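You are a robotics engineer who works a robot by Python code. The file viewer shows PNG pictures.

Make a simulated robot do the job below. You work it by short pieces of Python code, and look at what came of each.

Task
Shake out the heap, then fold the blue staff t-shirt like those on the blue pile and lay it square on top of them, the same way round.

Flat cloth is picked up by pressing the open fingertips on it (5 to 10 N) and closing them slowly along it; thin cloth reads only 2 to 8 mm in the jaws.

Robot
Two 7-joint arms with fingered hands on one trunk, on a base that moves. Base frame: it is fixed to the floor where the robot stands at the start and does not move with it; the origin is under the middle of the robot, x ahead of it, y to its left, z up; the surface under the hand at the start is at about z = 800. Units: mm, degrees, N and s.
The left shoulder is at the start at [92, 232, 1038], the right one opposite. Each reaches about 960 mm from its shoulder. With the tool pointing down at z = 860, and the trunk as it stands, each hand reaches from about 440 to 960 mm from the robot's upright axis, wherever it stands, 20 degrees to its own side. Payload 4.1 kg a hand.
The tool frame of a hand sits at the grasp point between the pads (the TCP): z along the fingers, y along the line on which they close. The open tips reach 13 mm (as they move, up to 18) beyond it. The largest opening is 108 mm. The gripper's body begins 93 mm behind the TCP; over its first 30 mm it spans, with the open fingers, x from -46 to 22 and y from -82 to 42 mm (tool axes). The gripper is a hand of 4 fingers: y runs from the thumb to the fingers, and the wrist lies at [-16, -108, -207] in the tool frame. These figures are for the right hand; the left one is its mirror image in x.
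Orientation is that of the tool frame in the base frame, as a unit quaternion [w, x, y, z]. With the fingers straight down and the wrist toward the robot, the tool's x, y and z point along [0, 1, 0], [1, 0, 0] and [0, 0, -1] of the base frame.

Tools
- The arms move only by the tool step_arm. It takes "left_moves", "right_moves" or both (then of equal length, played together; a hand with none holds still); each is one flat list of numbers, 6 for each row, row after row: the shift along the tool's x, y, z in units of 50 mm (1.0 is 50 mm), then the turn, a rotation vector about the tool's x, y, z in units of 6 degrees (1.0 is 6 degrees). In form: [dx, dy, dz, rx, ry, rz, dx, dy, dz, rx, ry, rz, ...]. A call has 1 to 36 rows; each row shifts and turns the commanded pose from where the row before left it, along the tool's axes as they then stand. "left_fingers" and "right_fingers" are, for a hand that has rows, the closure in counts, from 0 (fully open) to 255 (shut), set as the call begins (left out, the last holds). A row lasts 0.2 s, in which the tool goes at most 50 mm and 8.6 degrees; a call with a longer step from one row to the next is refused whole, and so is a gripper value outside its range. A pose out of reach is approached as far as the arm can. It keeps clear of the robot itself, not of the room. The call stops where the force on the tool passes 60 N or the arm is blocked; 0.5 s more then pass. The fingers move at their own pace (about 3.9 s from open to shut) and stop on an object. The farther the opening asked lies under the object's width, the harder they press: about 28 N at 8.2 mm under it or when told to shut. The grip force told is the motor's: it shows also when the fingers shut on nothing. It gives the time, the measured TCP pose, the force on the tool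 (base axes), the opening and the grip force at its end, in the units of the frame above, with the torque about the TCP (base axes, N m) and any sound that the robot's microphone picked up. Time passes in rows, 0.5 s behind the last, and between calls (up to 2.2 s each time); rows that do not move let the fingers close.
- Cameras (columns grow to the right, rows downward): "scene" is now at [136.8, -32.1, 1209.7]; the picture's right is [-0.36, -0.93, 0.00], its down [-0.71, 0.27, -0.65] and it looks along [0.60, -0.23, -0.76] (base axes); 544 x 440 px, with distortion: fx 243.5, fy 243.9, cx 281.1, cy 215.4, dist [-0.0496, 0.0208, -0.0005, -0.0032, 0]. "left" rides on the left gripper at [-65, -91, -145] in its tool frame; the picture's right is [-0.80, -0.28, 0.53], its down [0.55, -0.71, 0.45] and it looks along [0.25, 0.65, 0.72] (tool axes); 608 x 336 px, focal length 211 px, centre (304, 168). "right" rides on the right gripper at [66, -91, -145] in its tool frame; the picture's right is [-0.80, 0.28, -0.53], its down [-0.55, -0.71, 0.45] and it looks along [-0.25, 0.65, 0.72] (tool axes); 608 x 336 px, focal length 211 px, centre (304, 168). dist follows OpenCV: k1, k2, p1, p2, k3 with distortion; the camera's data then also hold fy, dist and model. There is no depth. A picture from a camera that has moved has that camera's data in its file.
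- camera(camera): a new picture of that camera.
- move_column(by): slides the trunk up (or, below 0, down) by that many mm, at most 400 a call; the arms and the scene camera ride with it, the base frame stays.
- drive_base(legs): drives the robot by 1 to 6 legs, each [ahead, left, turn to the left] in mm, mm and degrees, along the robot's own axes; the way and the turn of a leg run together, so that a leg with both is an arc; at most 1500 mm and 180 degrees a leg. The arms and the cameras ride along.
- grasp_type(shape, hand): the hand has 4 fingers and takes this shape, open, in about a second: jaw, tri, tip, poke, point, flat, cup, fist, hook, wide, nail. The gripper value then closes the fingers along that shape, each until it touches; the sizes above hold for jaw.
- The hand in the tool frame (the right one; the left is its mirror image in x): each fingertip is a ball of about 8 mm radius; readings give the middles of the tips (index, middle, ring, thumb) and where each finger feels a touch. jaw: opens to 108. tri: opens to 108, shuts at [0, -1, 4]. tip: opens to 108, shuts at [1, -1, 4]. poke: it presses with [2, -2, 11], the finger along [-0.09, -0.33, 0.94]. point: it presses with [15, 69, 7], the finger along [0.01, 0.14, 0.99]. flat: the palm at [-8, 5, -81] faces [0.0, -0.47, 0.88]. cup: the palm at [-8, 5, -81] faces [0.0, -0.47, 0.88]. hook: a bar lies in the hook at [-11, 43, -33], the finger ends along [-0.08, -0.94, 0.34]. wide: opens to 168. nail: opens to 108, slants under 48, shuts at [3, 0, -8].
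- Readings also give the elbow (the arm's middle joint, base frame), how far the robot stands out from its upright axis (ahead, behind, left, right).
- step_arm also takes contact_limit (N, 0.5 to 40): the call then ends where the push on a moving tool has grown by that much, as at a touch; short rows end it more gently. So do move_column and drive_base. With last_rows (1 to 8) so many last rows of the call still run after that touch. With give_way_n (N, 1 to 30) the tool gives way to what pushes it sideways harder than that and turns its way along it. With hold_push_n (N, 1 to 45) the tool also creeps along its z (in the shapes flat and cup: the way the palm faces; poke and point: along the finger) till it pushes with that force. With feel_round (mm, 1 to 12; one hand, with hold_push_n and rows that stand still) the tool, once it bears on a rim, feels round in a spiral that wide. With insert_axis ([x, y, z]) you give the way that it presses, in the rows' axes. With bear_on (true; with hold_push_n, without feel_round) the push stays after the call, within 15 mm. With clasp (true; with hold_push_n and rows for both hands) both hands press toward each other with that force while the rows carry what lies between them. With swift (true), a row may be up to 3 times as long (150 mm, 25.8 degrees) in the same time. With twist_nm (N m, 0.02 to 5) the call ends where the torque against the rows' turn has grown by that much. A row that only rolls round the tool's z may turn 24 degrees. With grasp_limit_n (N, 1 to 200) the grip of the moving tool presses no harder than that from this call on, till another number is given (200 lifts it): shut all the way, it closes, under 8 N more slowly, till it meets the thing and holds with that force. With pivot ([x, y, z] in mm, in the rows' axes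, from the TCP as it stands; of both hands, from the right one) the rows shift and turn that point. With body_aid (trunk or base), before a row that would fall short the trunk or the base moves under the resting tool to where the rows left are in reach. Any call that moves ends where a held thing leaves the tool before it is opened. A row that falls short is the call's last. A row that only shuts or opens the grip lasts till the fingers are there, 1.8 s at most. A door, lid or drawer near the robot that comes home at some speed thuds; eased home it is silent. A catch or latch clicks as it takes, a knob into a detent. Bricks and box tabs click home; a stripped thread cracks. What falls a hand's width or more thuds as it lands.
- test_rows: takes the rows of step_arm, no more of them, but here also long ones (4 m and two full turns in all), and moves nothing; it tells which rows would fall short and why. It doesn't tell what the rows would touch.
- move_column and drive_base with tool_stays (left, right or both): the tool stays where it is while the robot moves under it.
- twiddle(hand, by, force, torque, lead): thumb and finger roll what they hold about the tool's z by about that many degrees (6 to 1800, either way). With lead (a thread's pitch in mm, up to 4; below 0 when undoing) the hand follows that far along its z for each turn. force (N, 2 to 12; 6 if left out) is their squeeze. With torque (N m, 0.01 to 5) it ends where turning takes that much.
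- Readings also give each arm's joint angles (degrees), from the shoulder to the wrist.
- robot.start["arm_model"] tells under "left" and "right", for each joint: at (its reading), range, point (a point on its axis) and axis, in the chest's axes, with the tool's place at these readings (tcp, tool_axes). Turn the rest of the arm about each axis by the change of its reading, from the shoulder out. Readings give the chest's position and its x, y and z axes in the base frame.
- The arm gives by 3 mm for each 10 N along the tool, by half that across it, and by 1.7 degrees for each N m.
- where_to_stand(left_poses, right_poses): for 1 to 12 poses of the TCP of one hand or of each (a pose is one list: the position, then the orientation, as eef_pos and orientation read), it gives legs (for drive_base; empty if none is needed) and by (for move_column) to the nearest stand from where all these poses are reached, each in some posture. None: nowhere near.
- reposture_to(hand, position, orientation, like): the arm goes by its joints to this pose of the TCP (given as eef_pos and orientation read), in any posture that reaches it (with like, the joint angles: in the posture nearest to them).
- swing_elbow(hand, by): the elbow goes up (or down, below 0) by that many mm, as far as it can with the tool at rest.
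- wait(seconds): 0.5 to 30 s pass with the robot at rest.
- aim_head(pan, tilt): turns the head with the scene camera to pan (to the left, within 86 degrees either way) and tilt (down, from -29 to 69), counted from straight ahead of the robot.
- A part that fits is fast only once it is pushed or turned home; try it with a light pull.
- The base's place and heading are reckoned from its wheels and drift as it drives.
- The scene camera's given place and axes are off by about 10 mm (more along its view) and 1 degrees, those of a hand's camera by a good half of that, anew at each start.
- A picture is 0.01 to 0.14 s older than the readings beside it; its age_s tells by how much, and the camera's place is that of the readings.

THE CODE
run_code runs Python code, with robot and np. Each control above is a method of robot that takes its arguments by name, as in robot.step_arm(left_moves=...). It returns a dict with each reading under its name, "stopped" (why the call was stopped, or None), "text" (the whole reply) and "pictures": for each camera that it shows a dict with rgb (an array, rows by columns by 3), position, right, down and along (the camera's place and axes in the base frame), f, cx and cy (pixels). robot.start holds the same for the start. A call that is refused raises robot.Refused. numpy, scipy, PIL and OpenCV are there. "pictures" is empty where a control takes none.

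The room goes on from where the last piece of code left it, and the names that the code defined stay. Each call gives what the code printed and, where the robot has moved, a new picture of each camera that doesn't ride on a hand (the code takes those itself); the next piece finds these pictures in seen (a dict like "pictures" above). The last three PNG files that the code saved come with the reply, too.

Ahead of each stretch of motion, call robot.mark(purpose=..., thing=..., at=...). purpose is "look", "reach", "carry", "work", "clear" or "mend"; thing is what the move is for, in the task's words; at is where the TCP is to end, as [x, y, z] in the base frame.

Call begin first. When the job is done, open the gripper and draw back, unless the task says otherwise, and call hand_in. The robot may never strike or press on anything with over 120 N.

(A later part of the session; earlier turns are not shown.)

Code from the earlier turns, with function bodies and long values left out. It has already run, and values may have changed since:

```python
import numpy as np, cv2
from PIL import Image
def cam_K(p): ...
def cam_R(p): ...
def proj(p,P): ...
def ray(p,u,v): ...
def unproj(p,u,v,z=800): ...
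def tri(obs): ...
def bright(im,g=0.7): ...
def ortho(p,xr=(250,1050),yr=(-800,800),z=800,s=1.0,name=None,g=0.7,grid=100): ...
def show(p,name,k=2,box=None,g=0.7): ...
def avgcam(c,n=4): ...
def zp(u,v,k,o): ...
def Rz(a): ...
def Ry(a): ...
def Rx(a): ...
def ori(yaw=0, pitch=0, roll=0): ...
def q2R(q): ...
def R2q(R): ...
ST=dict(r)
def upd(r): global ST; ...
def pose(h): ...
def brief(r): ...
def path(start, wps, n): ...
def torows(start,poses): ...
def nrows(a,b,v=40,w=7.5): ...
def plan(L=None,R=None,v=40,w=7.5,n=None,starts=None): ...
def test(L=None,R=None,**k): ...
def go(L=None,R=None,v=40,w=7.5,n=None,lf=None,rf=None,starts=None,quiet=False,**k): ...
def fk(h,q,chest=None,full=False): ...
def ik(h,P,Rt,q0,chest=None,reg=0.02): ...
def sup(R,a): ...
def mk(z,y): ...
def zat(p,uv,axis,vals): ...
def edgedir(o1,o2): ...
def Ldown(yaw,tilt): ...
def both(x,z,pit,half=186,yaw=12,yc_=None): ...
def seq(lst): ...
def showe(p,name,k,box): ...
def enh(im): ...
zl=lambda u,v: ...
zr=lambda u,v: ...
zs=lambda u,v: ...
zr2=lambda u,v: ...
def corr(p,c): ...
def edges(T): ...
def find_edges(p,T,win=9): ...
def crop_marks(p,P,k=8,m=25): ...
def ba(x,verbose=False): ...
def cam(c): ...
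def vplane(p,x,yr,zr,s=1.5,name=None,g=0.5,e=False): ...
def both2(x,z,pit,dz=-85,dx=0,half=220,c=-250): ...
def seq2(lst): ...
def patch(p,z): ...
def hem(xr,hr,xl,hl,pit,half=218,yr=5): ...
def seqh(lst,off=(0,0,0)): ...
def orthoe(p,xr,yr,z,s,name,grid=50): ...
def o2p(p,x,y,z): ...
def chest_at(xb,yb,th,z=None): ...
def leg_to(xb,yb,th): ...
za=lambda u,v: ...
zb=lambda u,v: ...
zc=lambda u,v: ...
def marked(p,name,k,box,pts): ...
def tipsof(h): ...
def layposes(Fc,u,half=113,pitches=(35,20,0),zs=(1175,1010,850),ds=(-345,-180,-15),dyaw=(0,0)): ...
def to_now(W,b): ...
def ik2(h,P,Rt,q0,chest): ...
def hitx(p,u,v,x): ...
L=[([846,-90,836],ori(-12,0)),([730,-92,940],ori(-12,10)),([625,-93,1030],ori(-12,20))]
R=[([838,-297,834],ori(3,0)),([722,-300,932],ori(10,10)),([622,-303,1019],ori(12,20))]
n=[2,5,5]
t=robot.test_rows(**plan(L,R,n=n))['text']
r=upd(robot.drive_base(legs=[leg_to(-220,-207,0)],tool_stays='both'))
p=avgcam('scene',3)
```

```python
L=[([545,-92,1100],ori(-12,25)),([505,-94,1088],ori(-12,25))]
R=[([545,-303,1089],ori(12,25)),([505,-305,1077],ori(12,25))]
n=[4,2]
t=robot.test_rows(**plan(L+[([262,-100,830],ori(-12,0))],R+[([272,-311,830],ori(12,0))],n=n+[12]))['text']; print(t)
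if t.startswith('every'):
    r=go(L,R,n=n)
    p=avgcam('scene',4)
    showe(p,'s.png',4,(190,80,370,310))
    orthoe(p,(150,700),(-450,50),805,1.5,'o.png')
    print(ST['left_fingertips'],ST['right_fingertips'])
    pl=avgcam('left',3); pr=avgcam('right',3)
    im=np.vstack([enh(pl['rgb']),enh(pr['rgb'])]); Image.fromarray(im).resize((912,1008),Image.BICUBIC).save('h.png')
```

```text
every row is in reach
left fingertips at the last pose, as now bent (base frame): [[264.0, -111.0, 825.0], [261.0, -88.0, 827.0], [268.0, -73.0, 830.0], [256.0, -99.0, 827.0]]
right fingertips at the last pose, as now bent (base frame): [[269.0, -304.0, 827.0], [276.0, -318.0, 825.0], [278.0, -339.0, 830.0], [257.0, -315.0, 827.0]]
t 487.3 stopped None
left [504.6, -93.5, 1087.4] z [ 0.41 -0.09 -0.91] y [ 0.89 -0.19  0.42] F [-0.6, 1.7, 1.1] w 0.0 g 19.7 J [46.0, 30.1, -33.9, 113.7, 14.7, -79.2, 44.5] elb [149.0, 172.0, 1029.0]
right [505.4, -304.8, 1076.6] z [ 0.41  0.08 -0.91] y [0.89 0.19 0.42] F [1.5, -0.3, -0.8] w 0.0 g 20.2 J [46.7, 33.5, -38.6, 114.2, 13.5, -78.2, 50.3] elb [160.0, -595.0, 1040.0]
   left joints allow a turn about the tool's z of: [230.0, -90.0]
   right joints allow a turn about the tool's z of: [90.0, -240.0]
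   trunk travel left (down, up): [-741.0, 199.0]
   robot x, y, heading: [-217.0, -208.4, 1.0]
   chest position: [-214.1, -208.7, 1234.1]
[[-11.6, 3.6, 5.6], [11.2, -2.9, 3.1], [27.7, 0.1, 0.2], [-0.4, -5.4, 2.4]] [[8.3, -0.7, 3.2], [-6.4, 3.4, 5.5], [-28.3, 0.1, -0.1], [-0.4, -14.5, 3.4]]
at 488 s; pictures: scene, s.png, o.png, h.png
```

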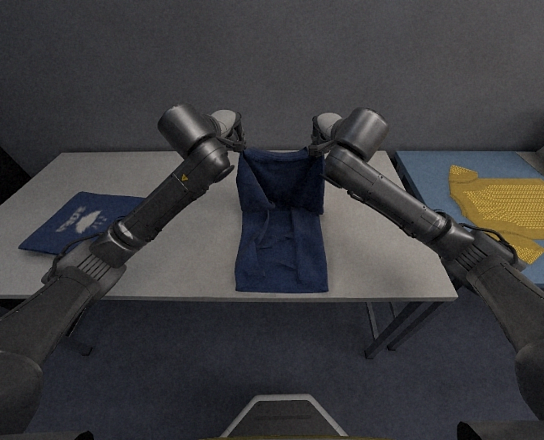

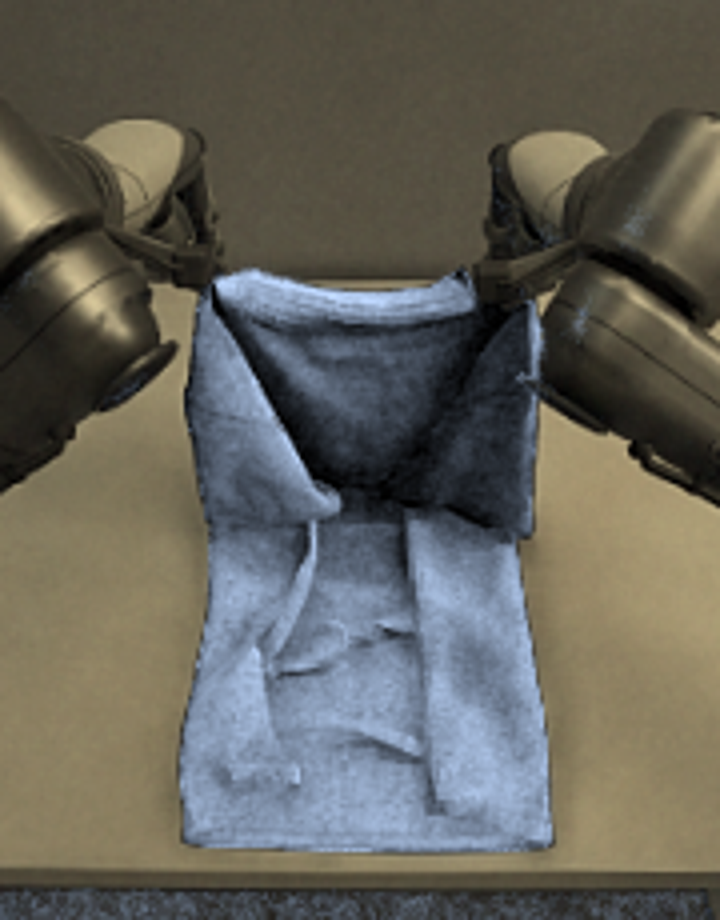

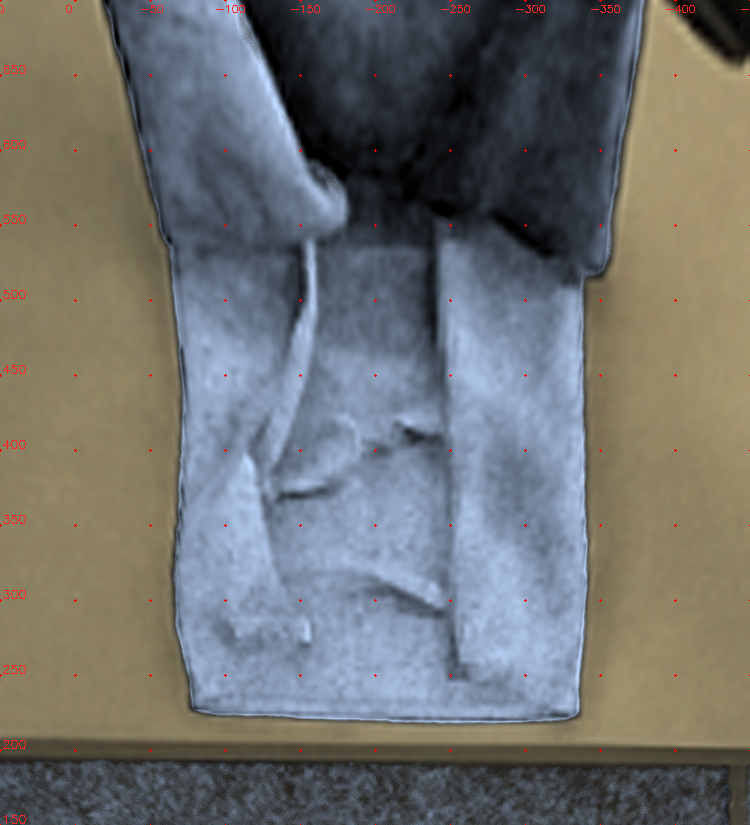

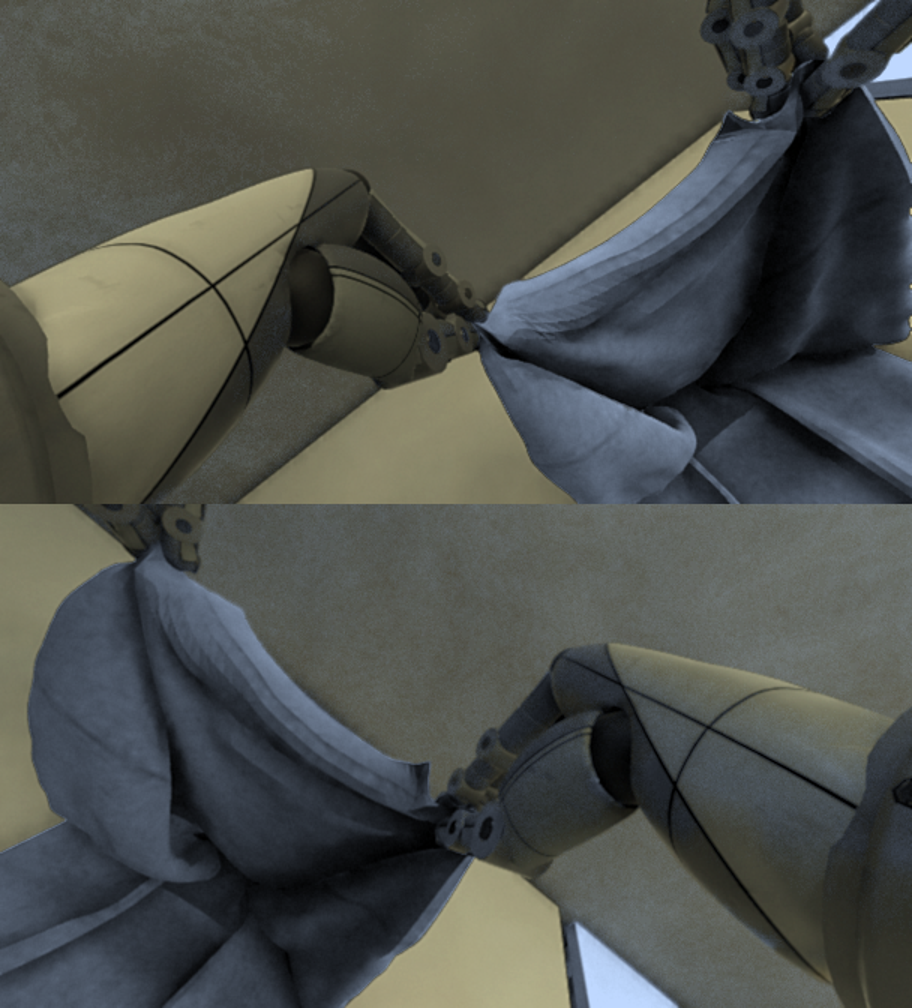

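```python
robot.mark(purpose='work',thing='half fold of the blue staff t-shirt',at=[300,-312,875])
L=[([400,-94,985],ori(-12,22)),([292,-96,880],ori(-12,15))]
R=[([406,-309,978],ori(12,22)),([304,-315,877],ori(12,15))]
n=[5,6]
r=go(L,R,n=n)
p=avgcam('scene',4)
showe(p,'s.png',4,(190,130,370,330))
orthoe(p,(150,700),(-450,50),812,1.5,'o.png')
print(ST['left_fingertips'],ST['right_fingertips'])
pl=avgcam('left',3); pr=avgcam('right',3)
im=np.vstack([enh(pl['rgb']),enh(pr['rgb'])]); Image.fromarray(im).resize((912,1008),Image.BICUBIC).save('h.png')
```

```text
t 491.1 stopped None
left [292.8, -96.2, 879.7] z [ 0.25 -0.05 -0.97] y [ 0.95 -0.2   0.26] F [-0.5, 0.8, -1.1] w 0.0 g 20.1 J [14.5, 30.8, -49.5, 131.9, -8.0, -80.0, 50.7] elb [-36.0, 203.0, 910.0]
right [302.9, -313.7, 877.3] z [ 0.25  0.06 -0.97] y [0.95 0.2  0.26] F [1.4, 2.1, 0.4] w 0.0 g 20.2 J [17.0, 34.5, -52.0, 131.2, -7.4, -79.3, 56.7] elb [-9.0, -635.0, 927.0]
   left joints allow a turn about the tool's z of: [320.0, -70.0]
   right joints allow a turn about the tool's z of: [70.0, -320.0]
   trunk travel left (down, up): [-741.0, 199.0]
   robot x, y, heading: [-217.0, -208.4, 1.0]
   chest position: [-216.4, -208.7, 1234.1]
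[[-11.6, 3.6, 5.6], [11.2, -2.9, 3.1], [27.7, 0.1, 0.2], [-0.4, -5.4, 2.4]] [[8.3, -0.7, 3.2], [-6.4, 3.4, 5.5], [-28.3, 0.1, -0.1], [-0.4, -14.5, 3.4]]
at 491 s; pictures: scene, s.png, o.png, h.png
```

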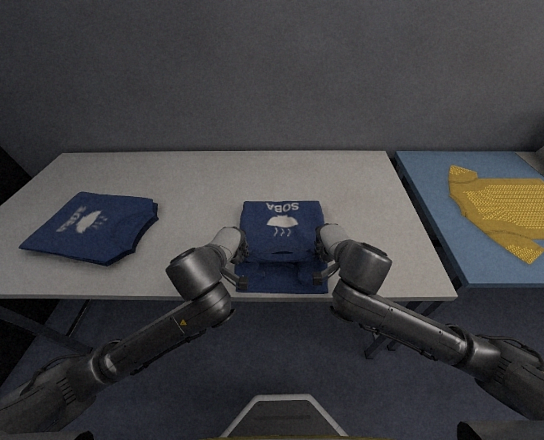

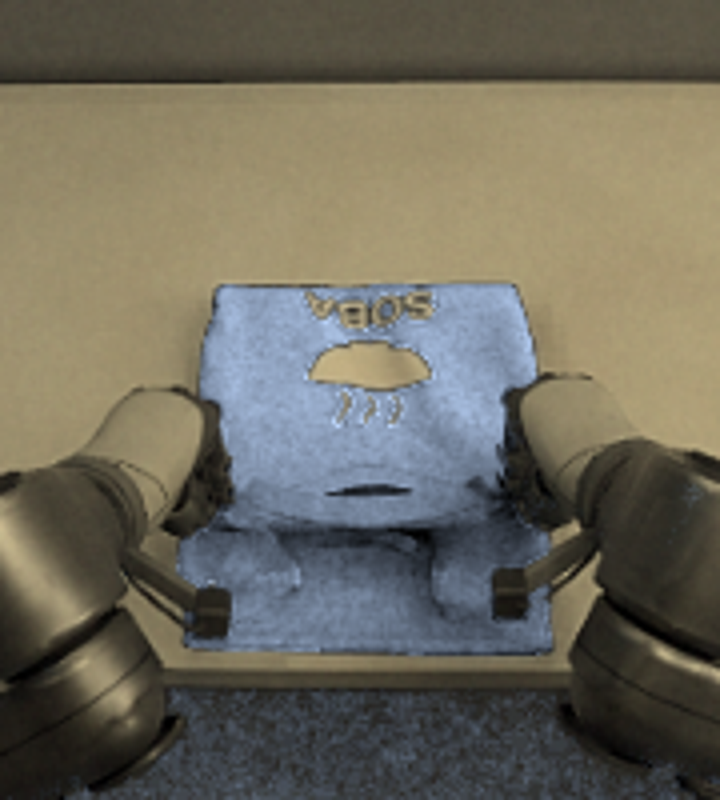

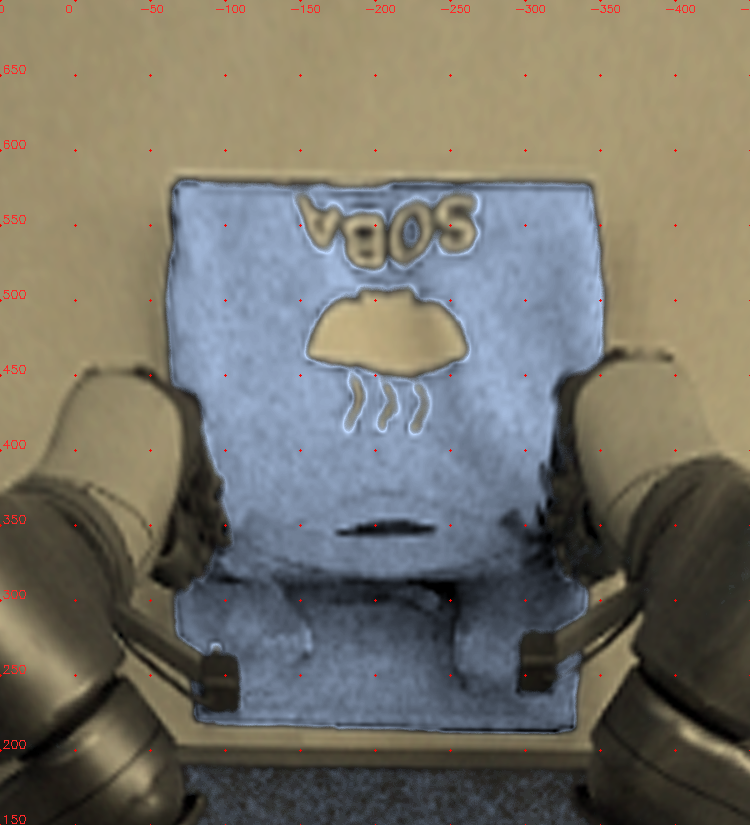

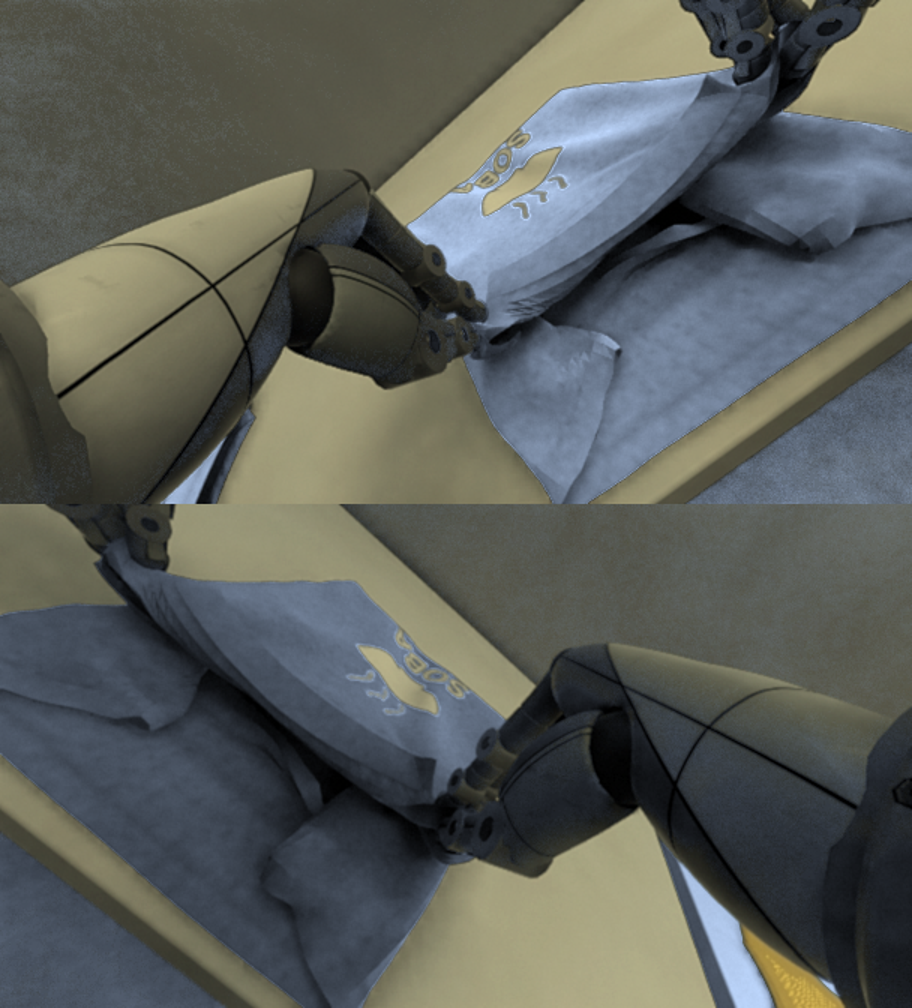

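```python
p=avgcam('scene',8)
a=orthoe(p,(200,750),(180,720),831,1.4,None)
b=orthoe(p,(200,750),(-420,0),828,1.4,None)
Image.fromarray(np.hstack([a,b])).save('o.png')
showe(p,'s.png',7,(10,180,170,275))
```

```text
at 491 s; pictures: o.png, s.png
```

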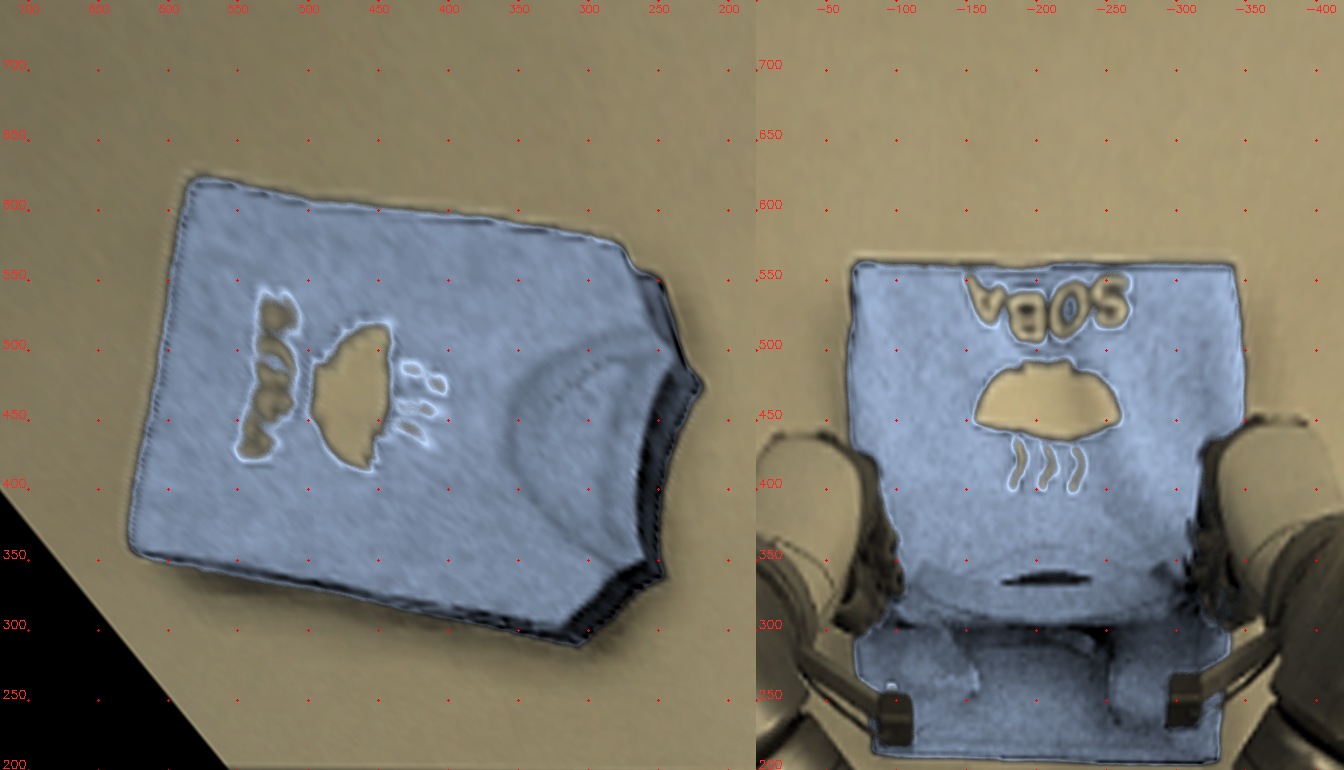

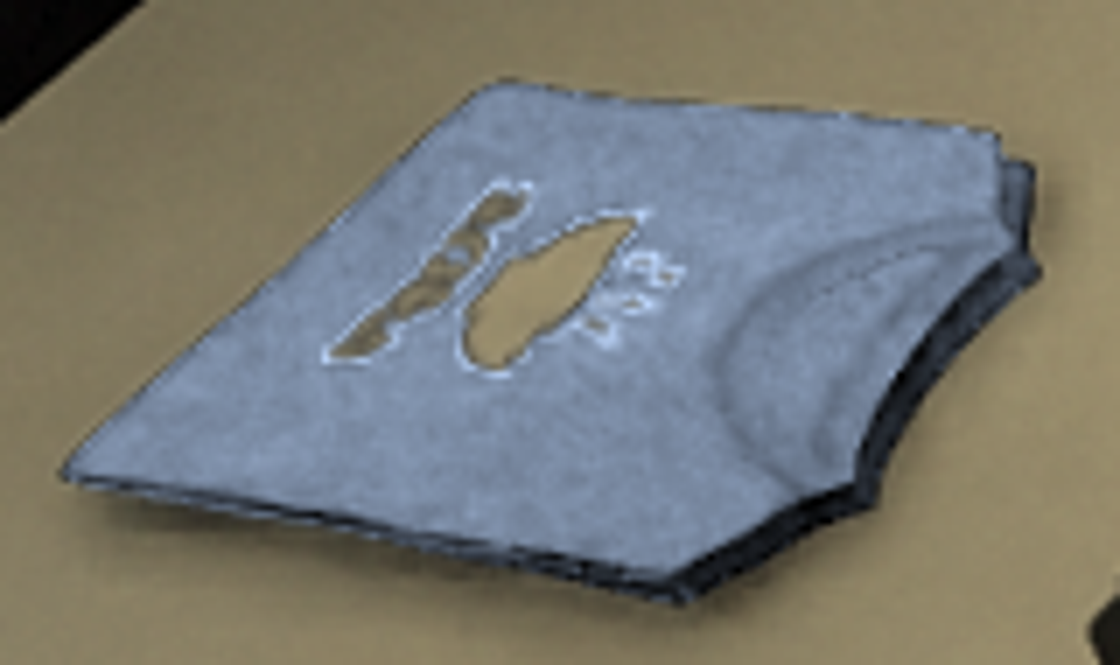

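```python
robot.mark(purpose='work',thing='half fold of the blue staff t-shirt',at=[262,-315,885])
L=[([322,-96,985],ori(-12,15)),([376,-96,1078],ori(-12,18)),([310,-96,985],ori(-12,10)),([250,-96,888],ori(-12,2))]
R=[([331,-314,980],ori(12,15)),([382,-314,1070],ori(12,18)),([319,-315,980],ori(12,10)),([261,-315,885],ori(12,2))]
n=[4,4,4,5]
t=robot.test_rows(**plan(L+[([222,-96,835],ori(-12,-4))],R+[([232,-315,835],ori(12,-4))],n=n+[3]))['text']; print(t)
if t.startswith('every'):
    r=go(L,R,n=n)
    p=avgcam('scene',4)
    showe(p,'s.png',4,(190,130,370,330))
    orthoe(p,(150,700),(-450,50),828,1.5,'o.png')
    print(ST['left_fingertips'],ST['right_fingertips'])
    pl=avgcam('left',3); pr=avgcam('right',3)
    im=np.vstack([enh(pl['rgb']),enh(pr['rgb'])]); Image.fromarray(im).resize((912,1008),Image.BICUBIC).save('h.png')
```

```text
every row is in reach
left fingertips at the last pose, as now bent (base frame): [[224.0, -107.0, 829.0], [221.0, -84.0, 832.0], [228.0, -69.0, 835.0], [216.0, -95.0, 832.0]]
right fingertips at the last pose, as now bent (base frame): [[230.0, -308.0, 832.0], [237.0, -322.0, 830.0], [239.0, -343.0, 835.0], [218.0, -319.0, 833.0]]
t 495.1 stopped None
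left [249.7, -96.0, 888.1] z [ 0.03 -0.01 -1.  ] y [ 0.98 -0.21  0.03] F [-0.6, -0.4, 0.1] w 0.0 g 19.4 J [18.8, 29.7, -49.1, 138.2, 4.9, -98.0, 51.1] elb [-7.0, 194.0, 916.0]
right [261.8, -316.0, 885.0] z [ 0.03  0.   -1.  ] y [0.98 0.21 0.03] F [0.4, 1.3, 0.9] w 0.0 g 19.8 J [21.4, 33.7, -51.3, 137.4, 6.5, -96.4, 56.1] elb [19.0, -626.0, 934.0]
   left joints allow a turn about the tool's z of: [310.0, -50.0]
   right joints allow a turn about the tool's z of: [50.0, -310.0]
   trunk travel left (down, up): [-741.0, 199.0]
   robot x, y, heading: [-217.0, -208.4, 1.0]
   chest position: [-216.3, -208.8, 1233.5]
[[-11.6, 3.6, 5.6], [11.2, -2.9, 3.1], [27.7, 0.1, 0.2], [-0.4, -5.4, 2.4]] [[8.3, -0.7, 3.2], [-6.4, 3.4, 5.5], [-28.3, 0.1, -0.1], [0.5, -13.9, 3.4]]
at 495 s; pictures: scene, s.png, o.png, h.png
```

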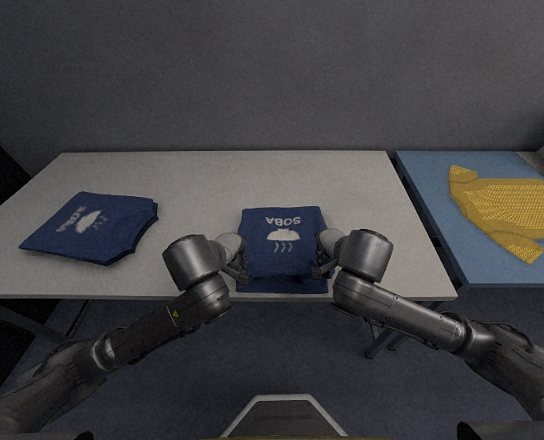

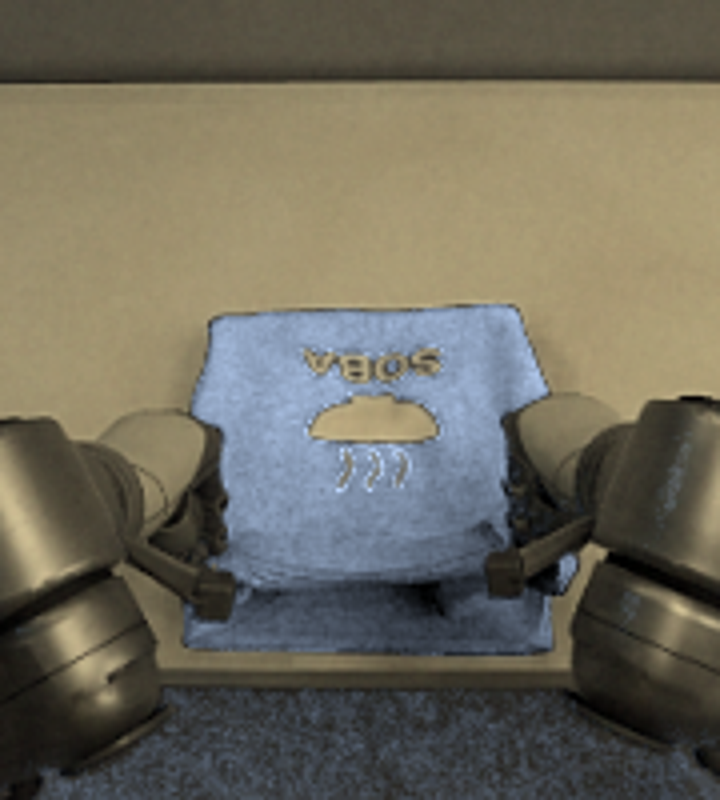

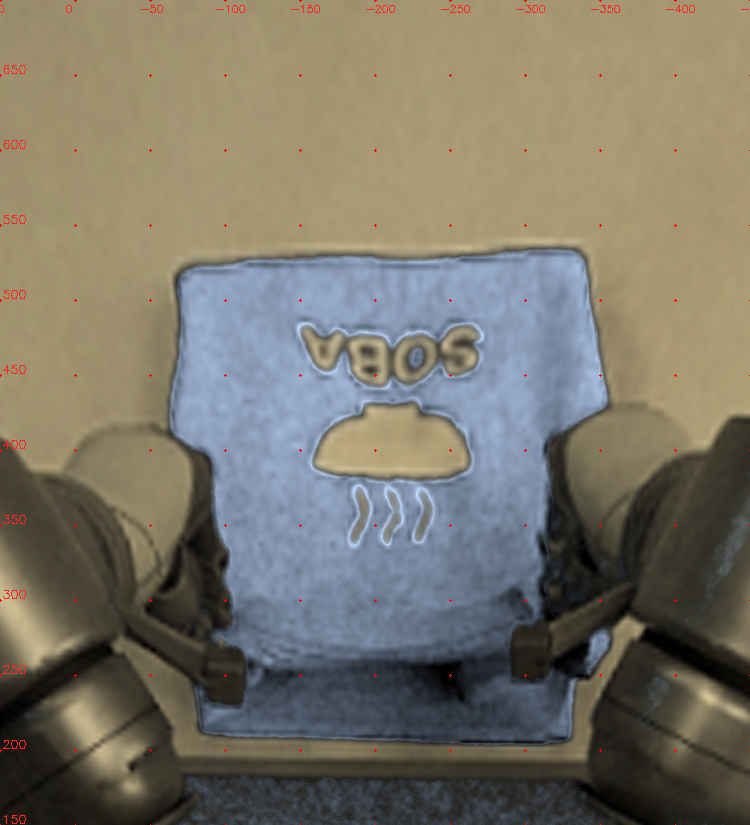

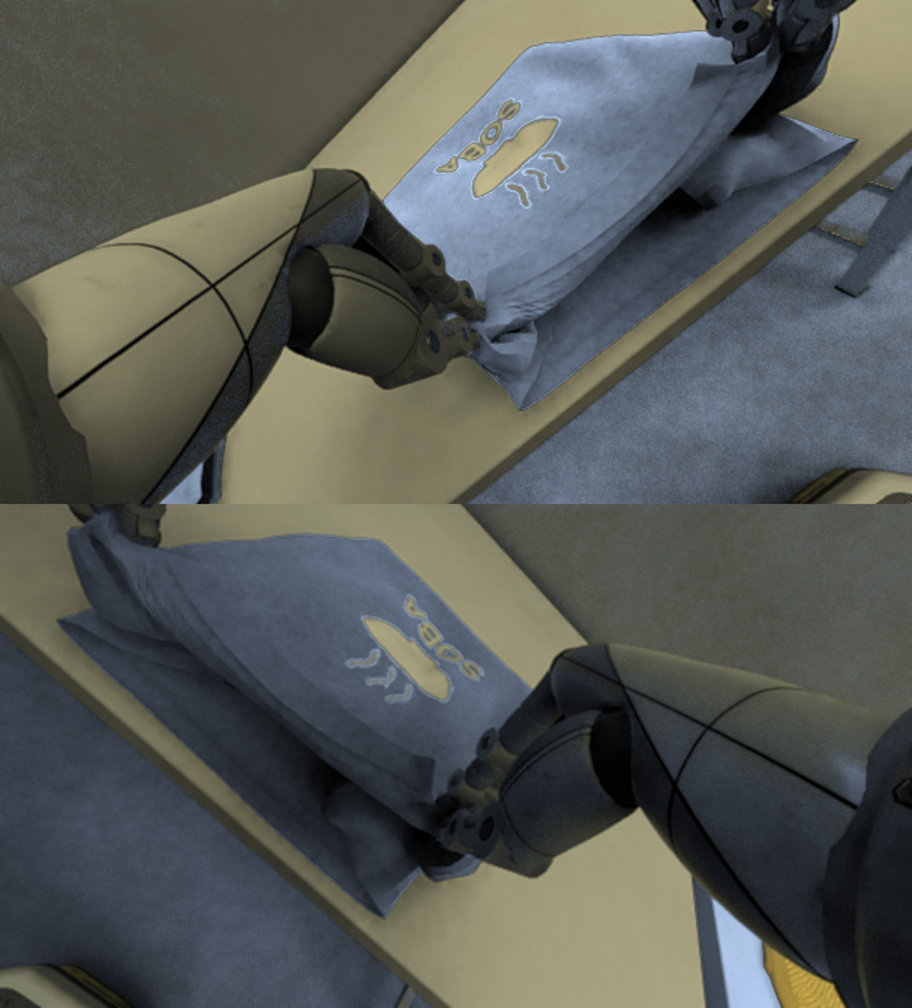

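```python
robot.mark(purpose='work',thing='half fold of the blue staff t-shirt',at=[236,-311,836])
L=[([217,-98,836],ori(-12,-5))]
R=[([236,-311,836],ori(12,-5))]
n=[4]
t=robot.test_rows(**plan(L,R,n=n))['text']; print(t)
for pt in (-5,-10,-15,-20):
    print(pt,robot.test_rows(**plan(L+[([160,-110,826],ori(-12,pt))],R+[([170,-298,826],ori(12,pt))],n=n+[4]))['text'].split('\n')[0][:250])
if t.startswith('every'):
    r=go(L,R,n=n)
    p=avgcam('scene',4)
    orthoe(p,(120,620),(-450,50),825,1.5,'o.png')
    print(ST['left_fingertips'],ST['right_fingertips'])
    pl=avgcam('left',3); pr=avgcam('right',3)
    im=np.vstack([enh(pl['rgb']),enh(pr['rgb'])]); Image.fromarray(im).resize((1216,1344),Image.BICUBIC).save('h.png')
```

```text
every row is in reach
left fingertips at the last pose, as now bent (base frame): [[219.0, -109.0, 830.0], [217.0, -86.0, 833.0], [223.0, -71.0, 835.0], [211.0, -97.0, 833.0]]
right fingertips at the last pose, as now bent (base frame): [[233.0, -303.0, 833.0], [240.0, -317.0, 831.0], [242.0, -338.0, 836.0], [222.0, -313.0, 834.0]]
-5 every row is in reach
-10 every row is in reach
-15 every row is in reach
-20 every row is in reach
t 496.6 stopped None
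left [217.1, -97.4, 836.1] z [-0.08  0.02 -1.  ] y [ 0.97 -0.21 -0.09] F [-1.0, 1.8, -0.1] w 0.0 g 20.3 J [14.6, 29.1, -51.8, 135.3, 5.1, -97.3, 51.2] elb [-36.0, 193.0, 904.0]
right [235.3, -310.3, 836.4] z [-0.09 -0.01 -1.  ] y [ 0.97  0.21 -0.09] F [1.3, 0.6, -0.4] w 0.0 g 19.7 J [18.2, 32.2, -53.3, 134.0, 8.1, -95.8, 56.2] elb [-2.0, -620.0, 921.0]
   left joints allow a turn about the tool's z of: [310.0, -30.0]
   right joints allow a turn about the tool's z of: [30.0, -270.0]
   trunk travel left (down, up): [-741.0, 199.0]
   robot x, y, heading: [-217.0, -208.4, 1.0]
   chest position: [-216.7, -208.7, 1233.5]
[[-11.6, 3.6, 5.6], [11.2, -2.9, 3.1], [27.7, 0.1, 0.2], [-0.4, -5.4, 2.4]] [[8.3, -0.7, 3.2], [-7.1, 1.9, 5.4], [-28.3, 0.1, -0.1], [0.0, -15.2, 2.2]]
at 497 s; pictures: scene, o.png, h.png
```

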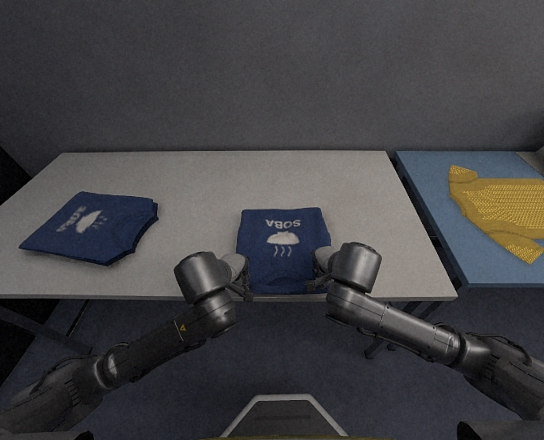

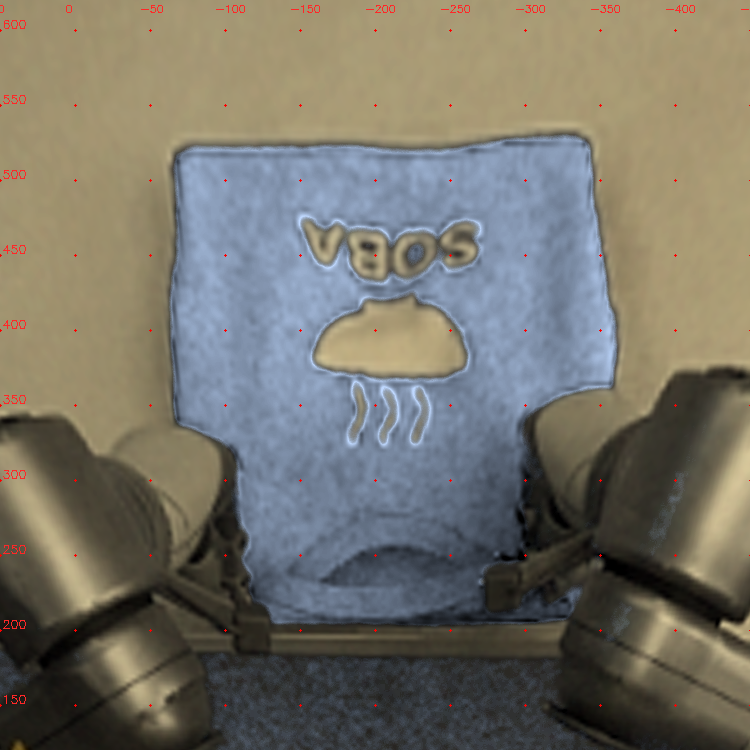

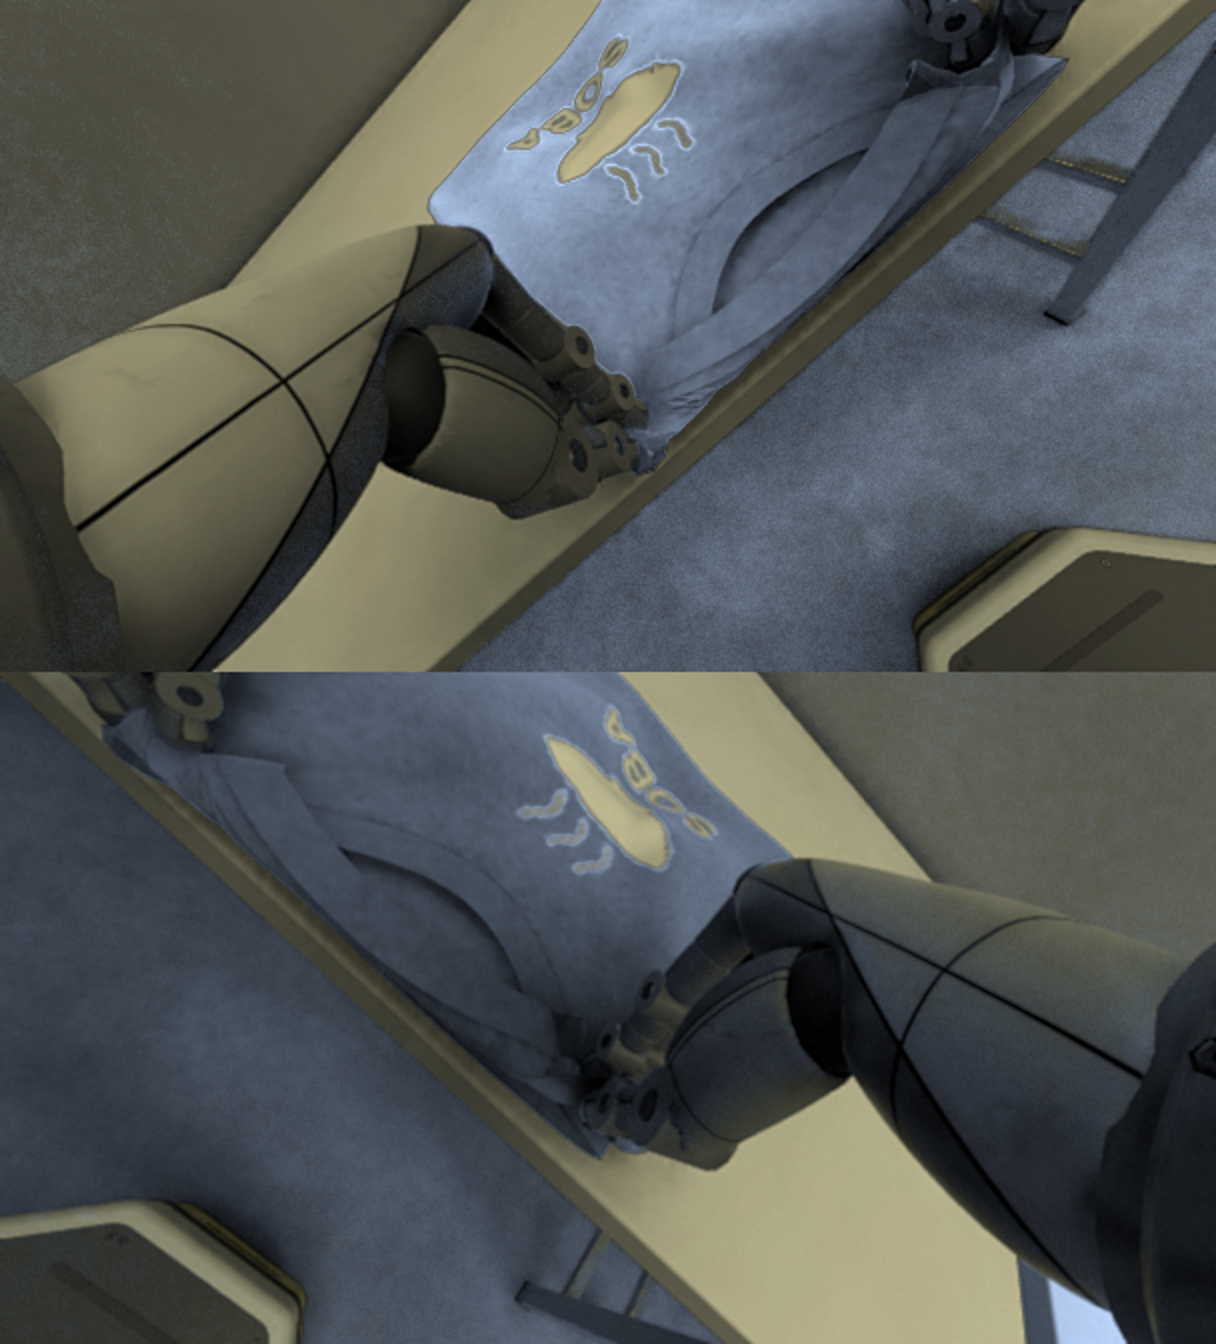

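```python
robot.mark(purpose='work',thing='neck band of the blue staff t-shirt',at=[238,-304,850])
pL=pose('left')[0]; pR=pose('right')[0]
L=[(pL,None),([222,-110,852],ori(-12,-10))]
R=[(pR,None),([240,-304,852],ori(12,-10))]
r=go(L,R,n=[5,5],lf=70,rf=70)
print(tipsof('left').round(1),tipsof('right').round(1))
p=avgcam('scene',4)
pl=avgcam('left',3); pr=avgcam('right',3)
im=np.vstack([enh(pl['rgb']),enh(pr['rgb'])]); Image.fromarray(im).resize((1216,1344),Image.BICUBIC).save('h.png')
ims=[orthoe(q,(150,370),(-390,-30),820,2.2,None) for q in (pl,pr)]
Image.fromarray(np.vstack(ims)).save('o2.png')
```

```text
t 500.7 stopped None
left [222.4, -110.5, 851.2] z [-0.17  0.04 -0.99] y [ 0.96 -0.2  -0.17] F [-1.1, 3.1, 1.4] w 81.6 g 0.1 J [19.4, 25.6, -49.9, 134.2, 11.8, -105.4, 51.5] elb [-2.0, 168.0, 906.0]
right [240.9, -304.6, 850.7] z [-0.17 -0.04 -0.99] y [ 0.97  0.2  -0.17] F [-0.4, 1.4, 1.7] w 76.8 g 0.1 J [22.3, 29.8, -50.8, 133.2, 15.4, -102.9, 56.4] elb [27.0, -602.0, 925.0]
   left joints allow a turn about the tool's z of: [260.0, -20.0]
   right joints allow a turn about the tool's z of: [20.0, -260.0]
   trunk travel left (down, up): [-741.0, 199.0]
   robot x, y, heading: [-217.0, -208.4, 1.0]
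   chest position: [-216.7, -208.9, 1233.4]
[[ 264.8 -127.8  837.9]
 [ 269.4 -110.2  838.9]
 [ 272.8  -92.8  842.8]
 [ 177.6  -96.2  856.7]] [[ 283.9 -285.8  838.3]
 [ 286.3 -305.1  838.9]
 [ 291.7 -323.2  842.8]
 [ 195.2 -319.   856.8]]
at 501 s; pictures: scene, h.png, o2.png
```

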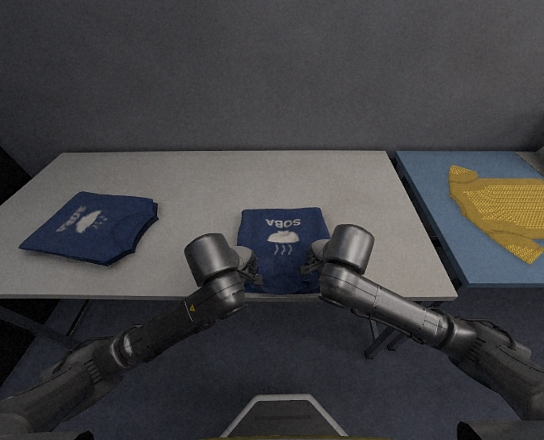

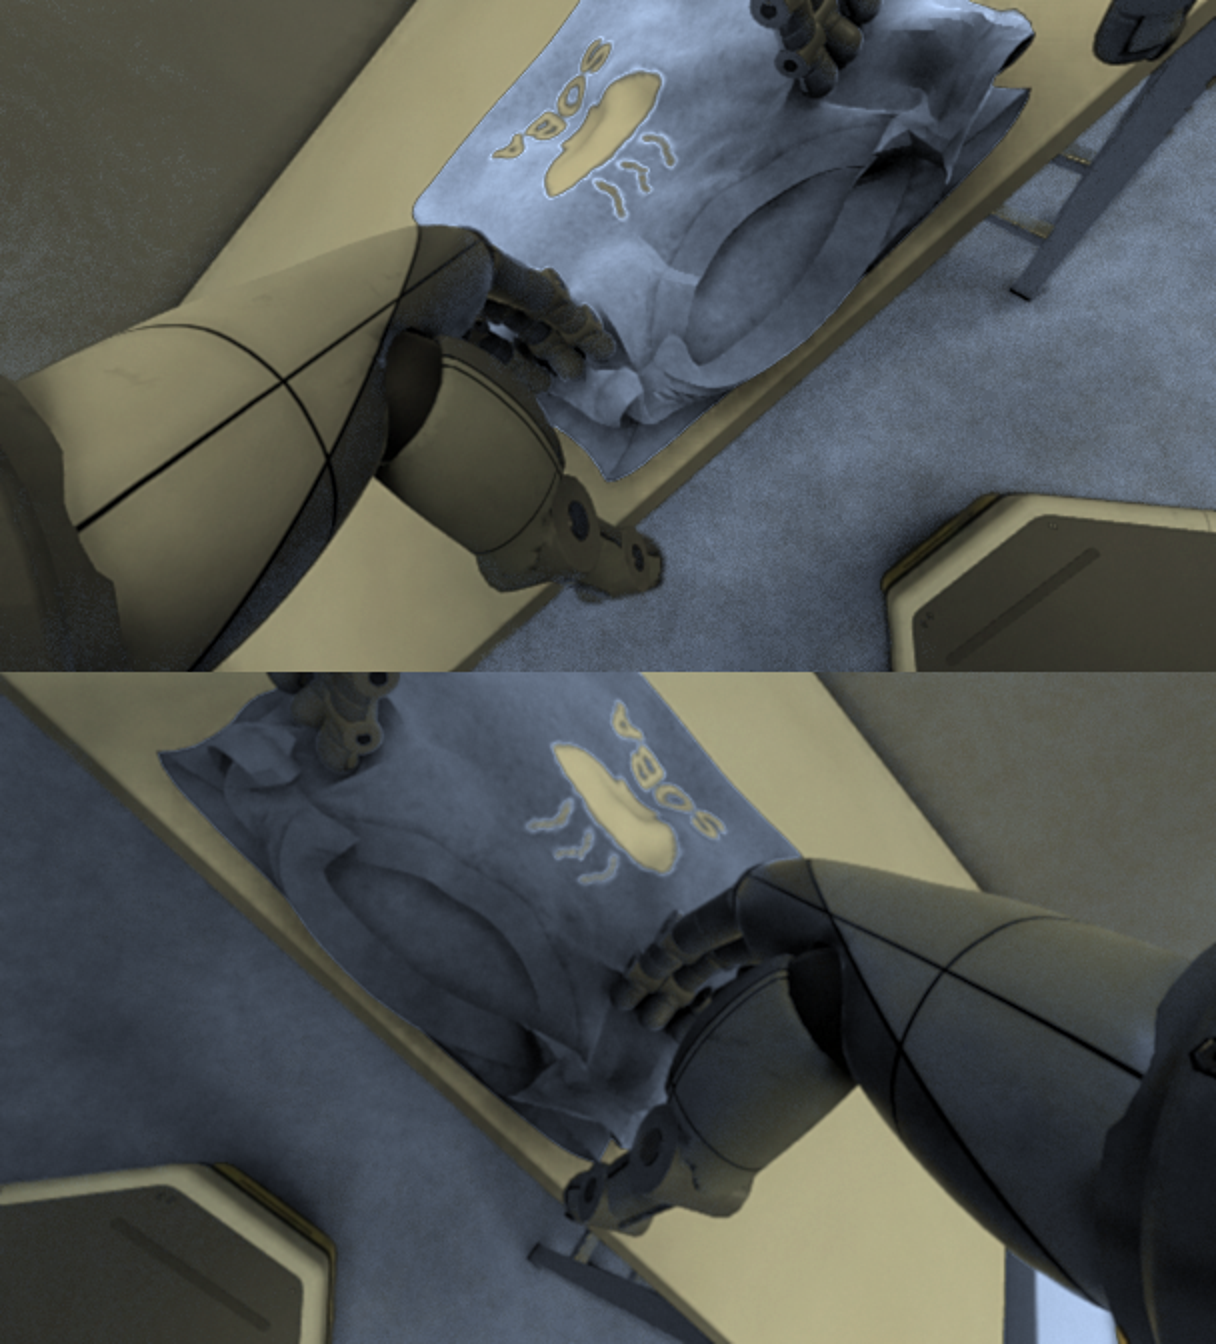

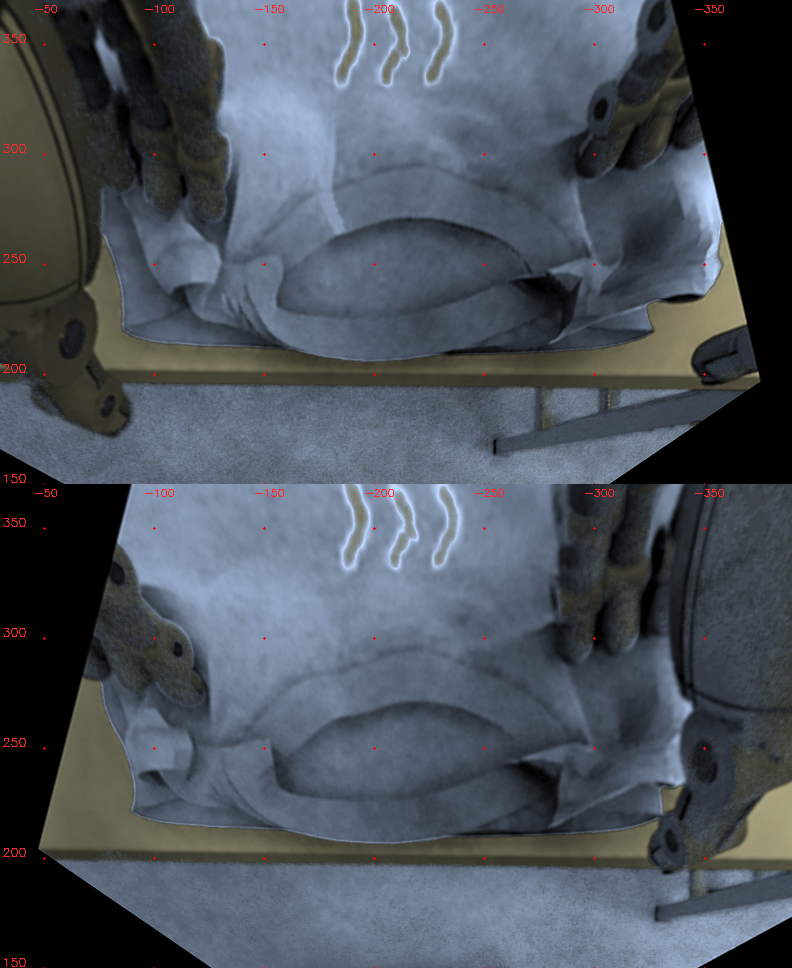

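```python
robot.mark(purpose='work',thing='neck band of the blue staff t-shirt',at=[148,-293,832])
L=[([232,-121,837],ori(-19,-10)),([195,-121,835],None),([146,-121,832],None)]
R=[([243,-294,837],ori(19,-10)),([200,-294,834],None),([146,-294,831],None)]
n=[3,3,4]
t=robot.test_rows(**plan(L,R,n=n))['text']; print(t)
if t.startswith('every'):
    r=go(L,R,n=n)
    print(tipsof('left').round(1),tipsof('right').round(1))
    p=avgcam('scene',4)
    pl=avgcam('left',3); pr=avgcam('right',3)
    im=np.vstack([enh(pl['rgb']),enh(pr['rgb'])]); Image.fromarray(im).resize((1216,1344),Image.BICUBIC).save('h.png')
    ims=[orthoe(q,(150,370),(-390,-30),818,2.2,None) for q in (pl,pr)]
    Image.fromarray(np.vstack(ims)).save('o2.png')
```

```text
every row is in reach
left fingertips at the last pose, as now bent (base frame): [[186.0, -143.0, 819.0], [192.0, -126.0, 820.0], [199.0, -109.0, 824.0], [103.0, -100.0, 837.0]]
right fingertips at the last pose, as now bent (base frame): [[186.0, -270.0, 820.0], [191.0, -288.0, 820.0], [199.0, -305.0, 824.0], [103.0, -314.0, 837.0]]
t 503.3 stopped None
left [145.1, -120.1, 832.2] z [-0.16  0.05 -0.99] y [ 0.93 -0.32 -0.17] F [1.7, 0.0, 0.9] w 82.1 g 0.1 J [12.2, 27.8, -58.6, 141.2, 4.9, -103.1, 49.7] elb [-54.0, 184.0, 895.0]
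right [145.7, -294.3, 831.5] z [-0.16 -0.05 -0.99] y [ 0.93  0.32 -0.17] F [1.4, -0.3, 0.9] w 77.0 g 0.1 J [14.3, 31.4, -61.2, 142.2, 5.8, -102.3, 55.2] elb [-31.0, -616.0, 908.0]
   left joints allow a turn about the tool's z of: [280.0, -20.0]
   right joints allow a turn about the tool's z of: [20.0, -280.0]
   trunk travel left (down, up): [-741.0, 199.0]
   robot x, y, heading: [-217.0, -208.4, 1.0]
   chest position: [-218.0, -208.7, 1233.5]
[[ 185.1 -142.5  819. ]
 [ 191.  -126.5  820.2]
 [ 197.2 -108.7  823.5]
 [ 102.4 -100.5  837.6]] [[ 185.9 -270.1  819.1]
 [ 191.8 -288.5  819.2]
 [ 198.4 -306.2  823.4]
 [ 102.2 -314.5  837.6]]
at 504 s; pictures: scene, h.png, o2.png
```

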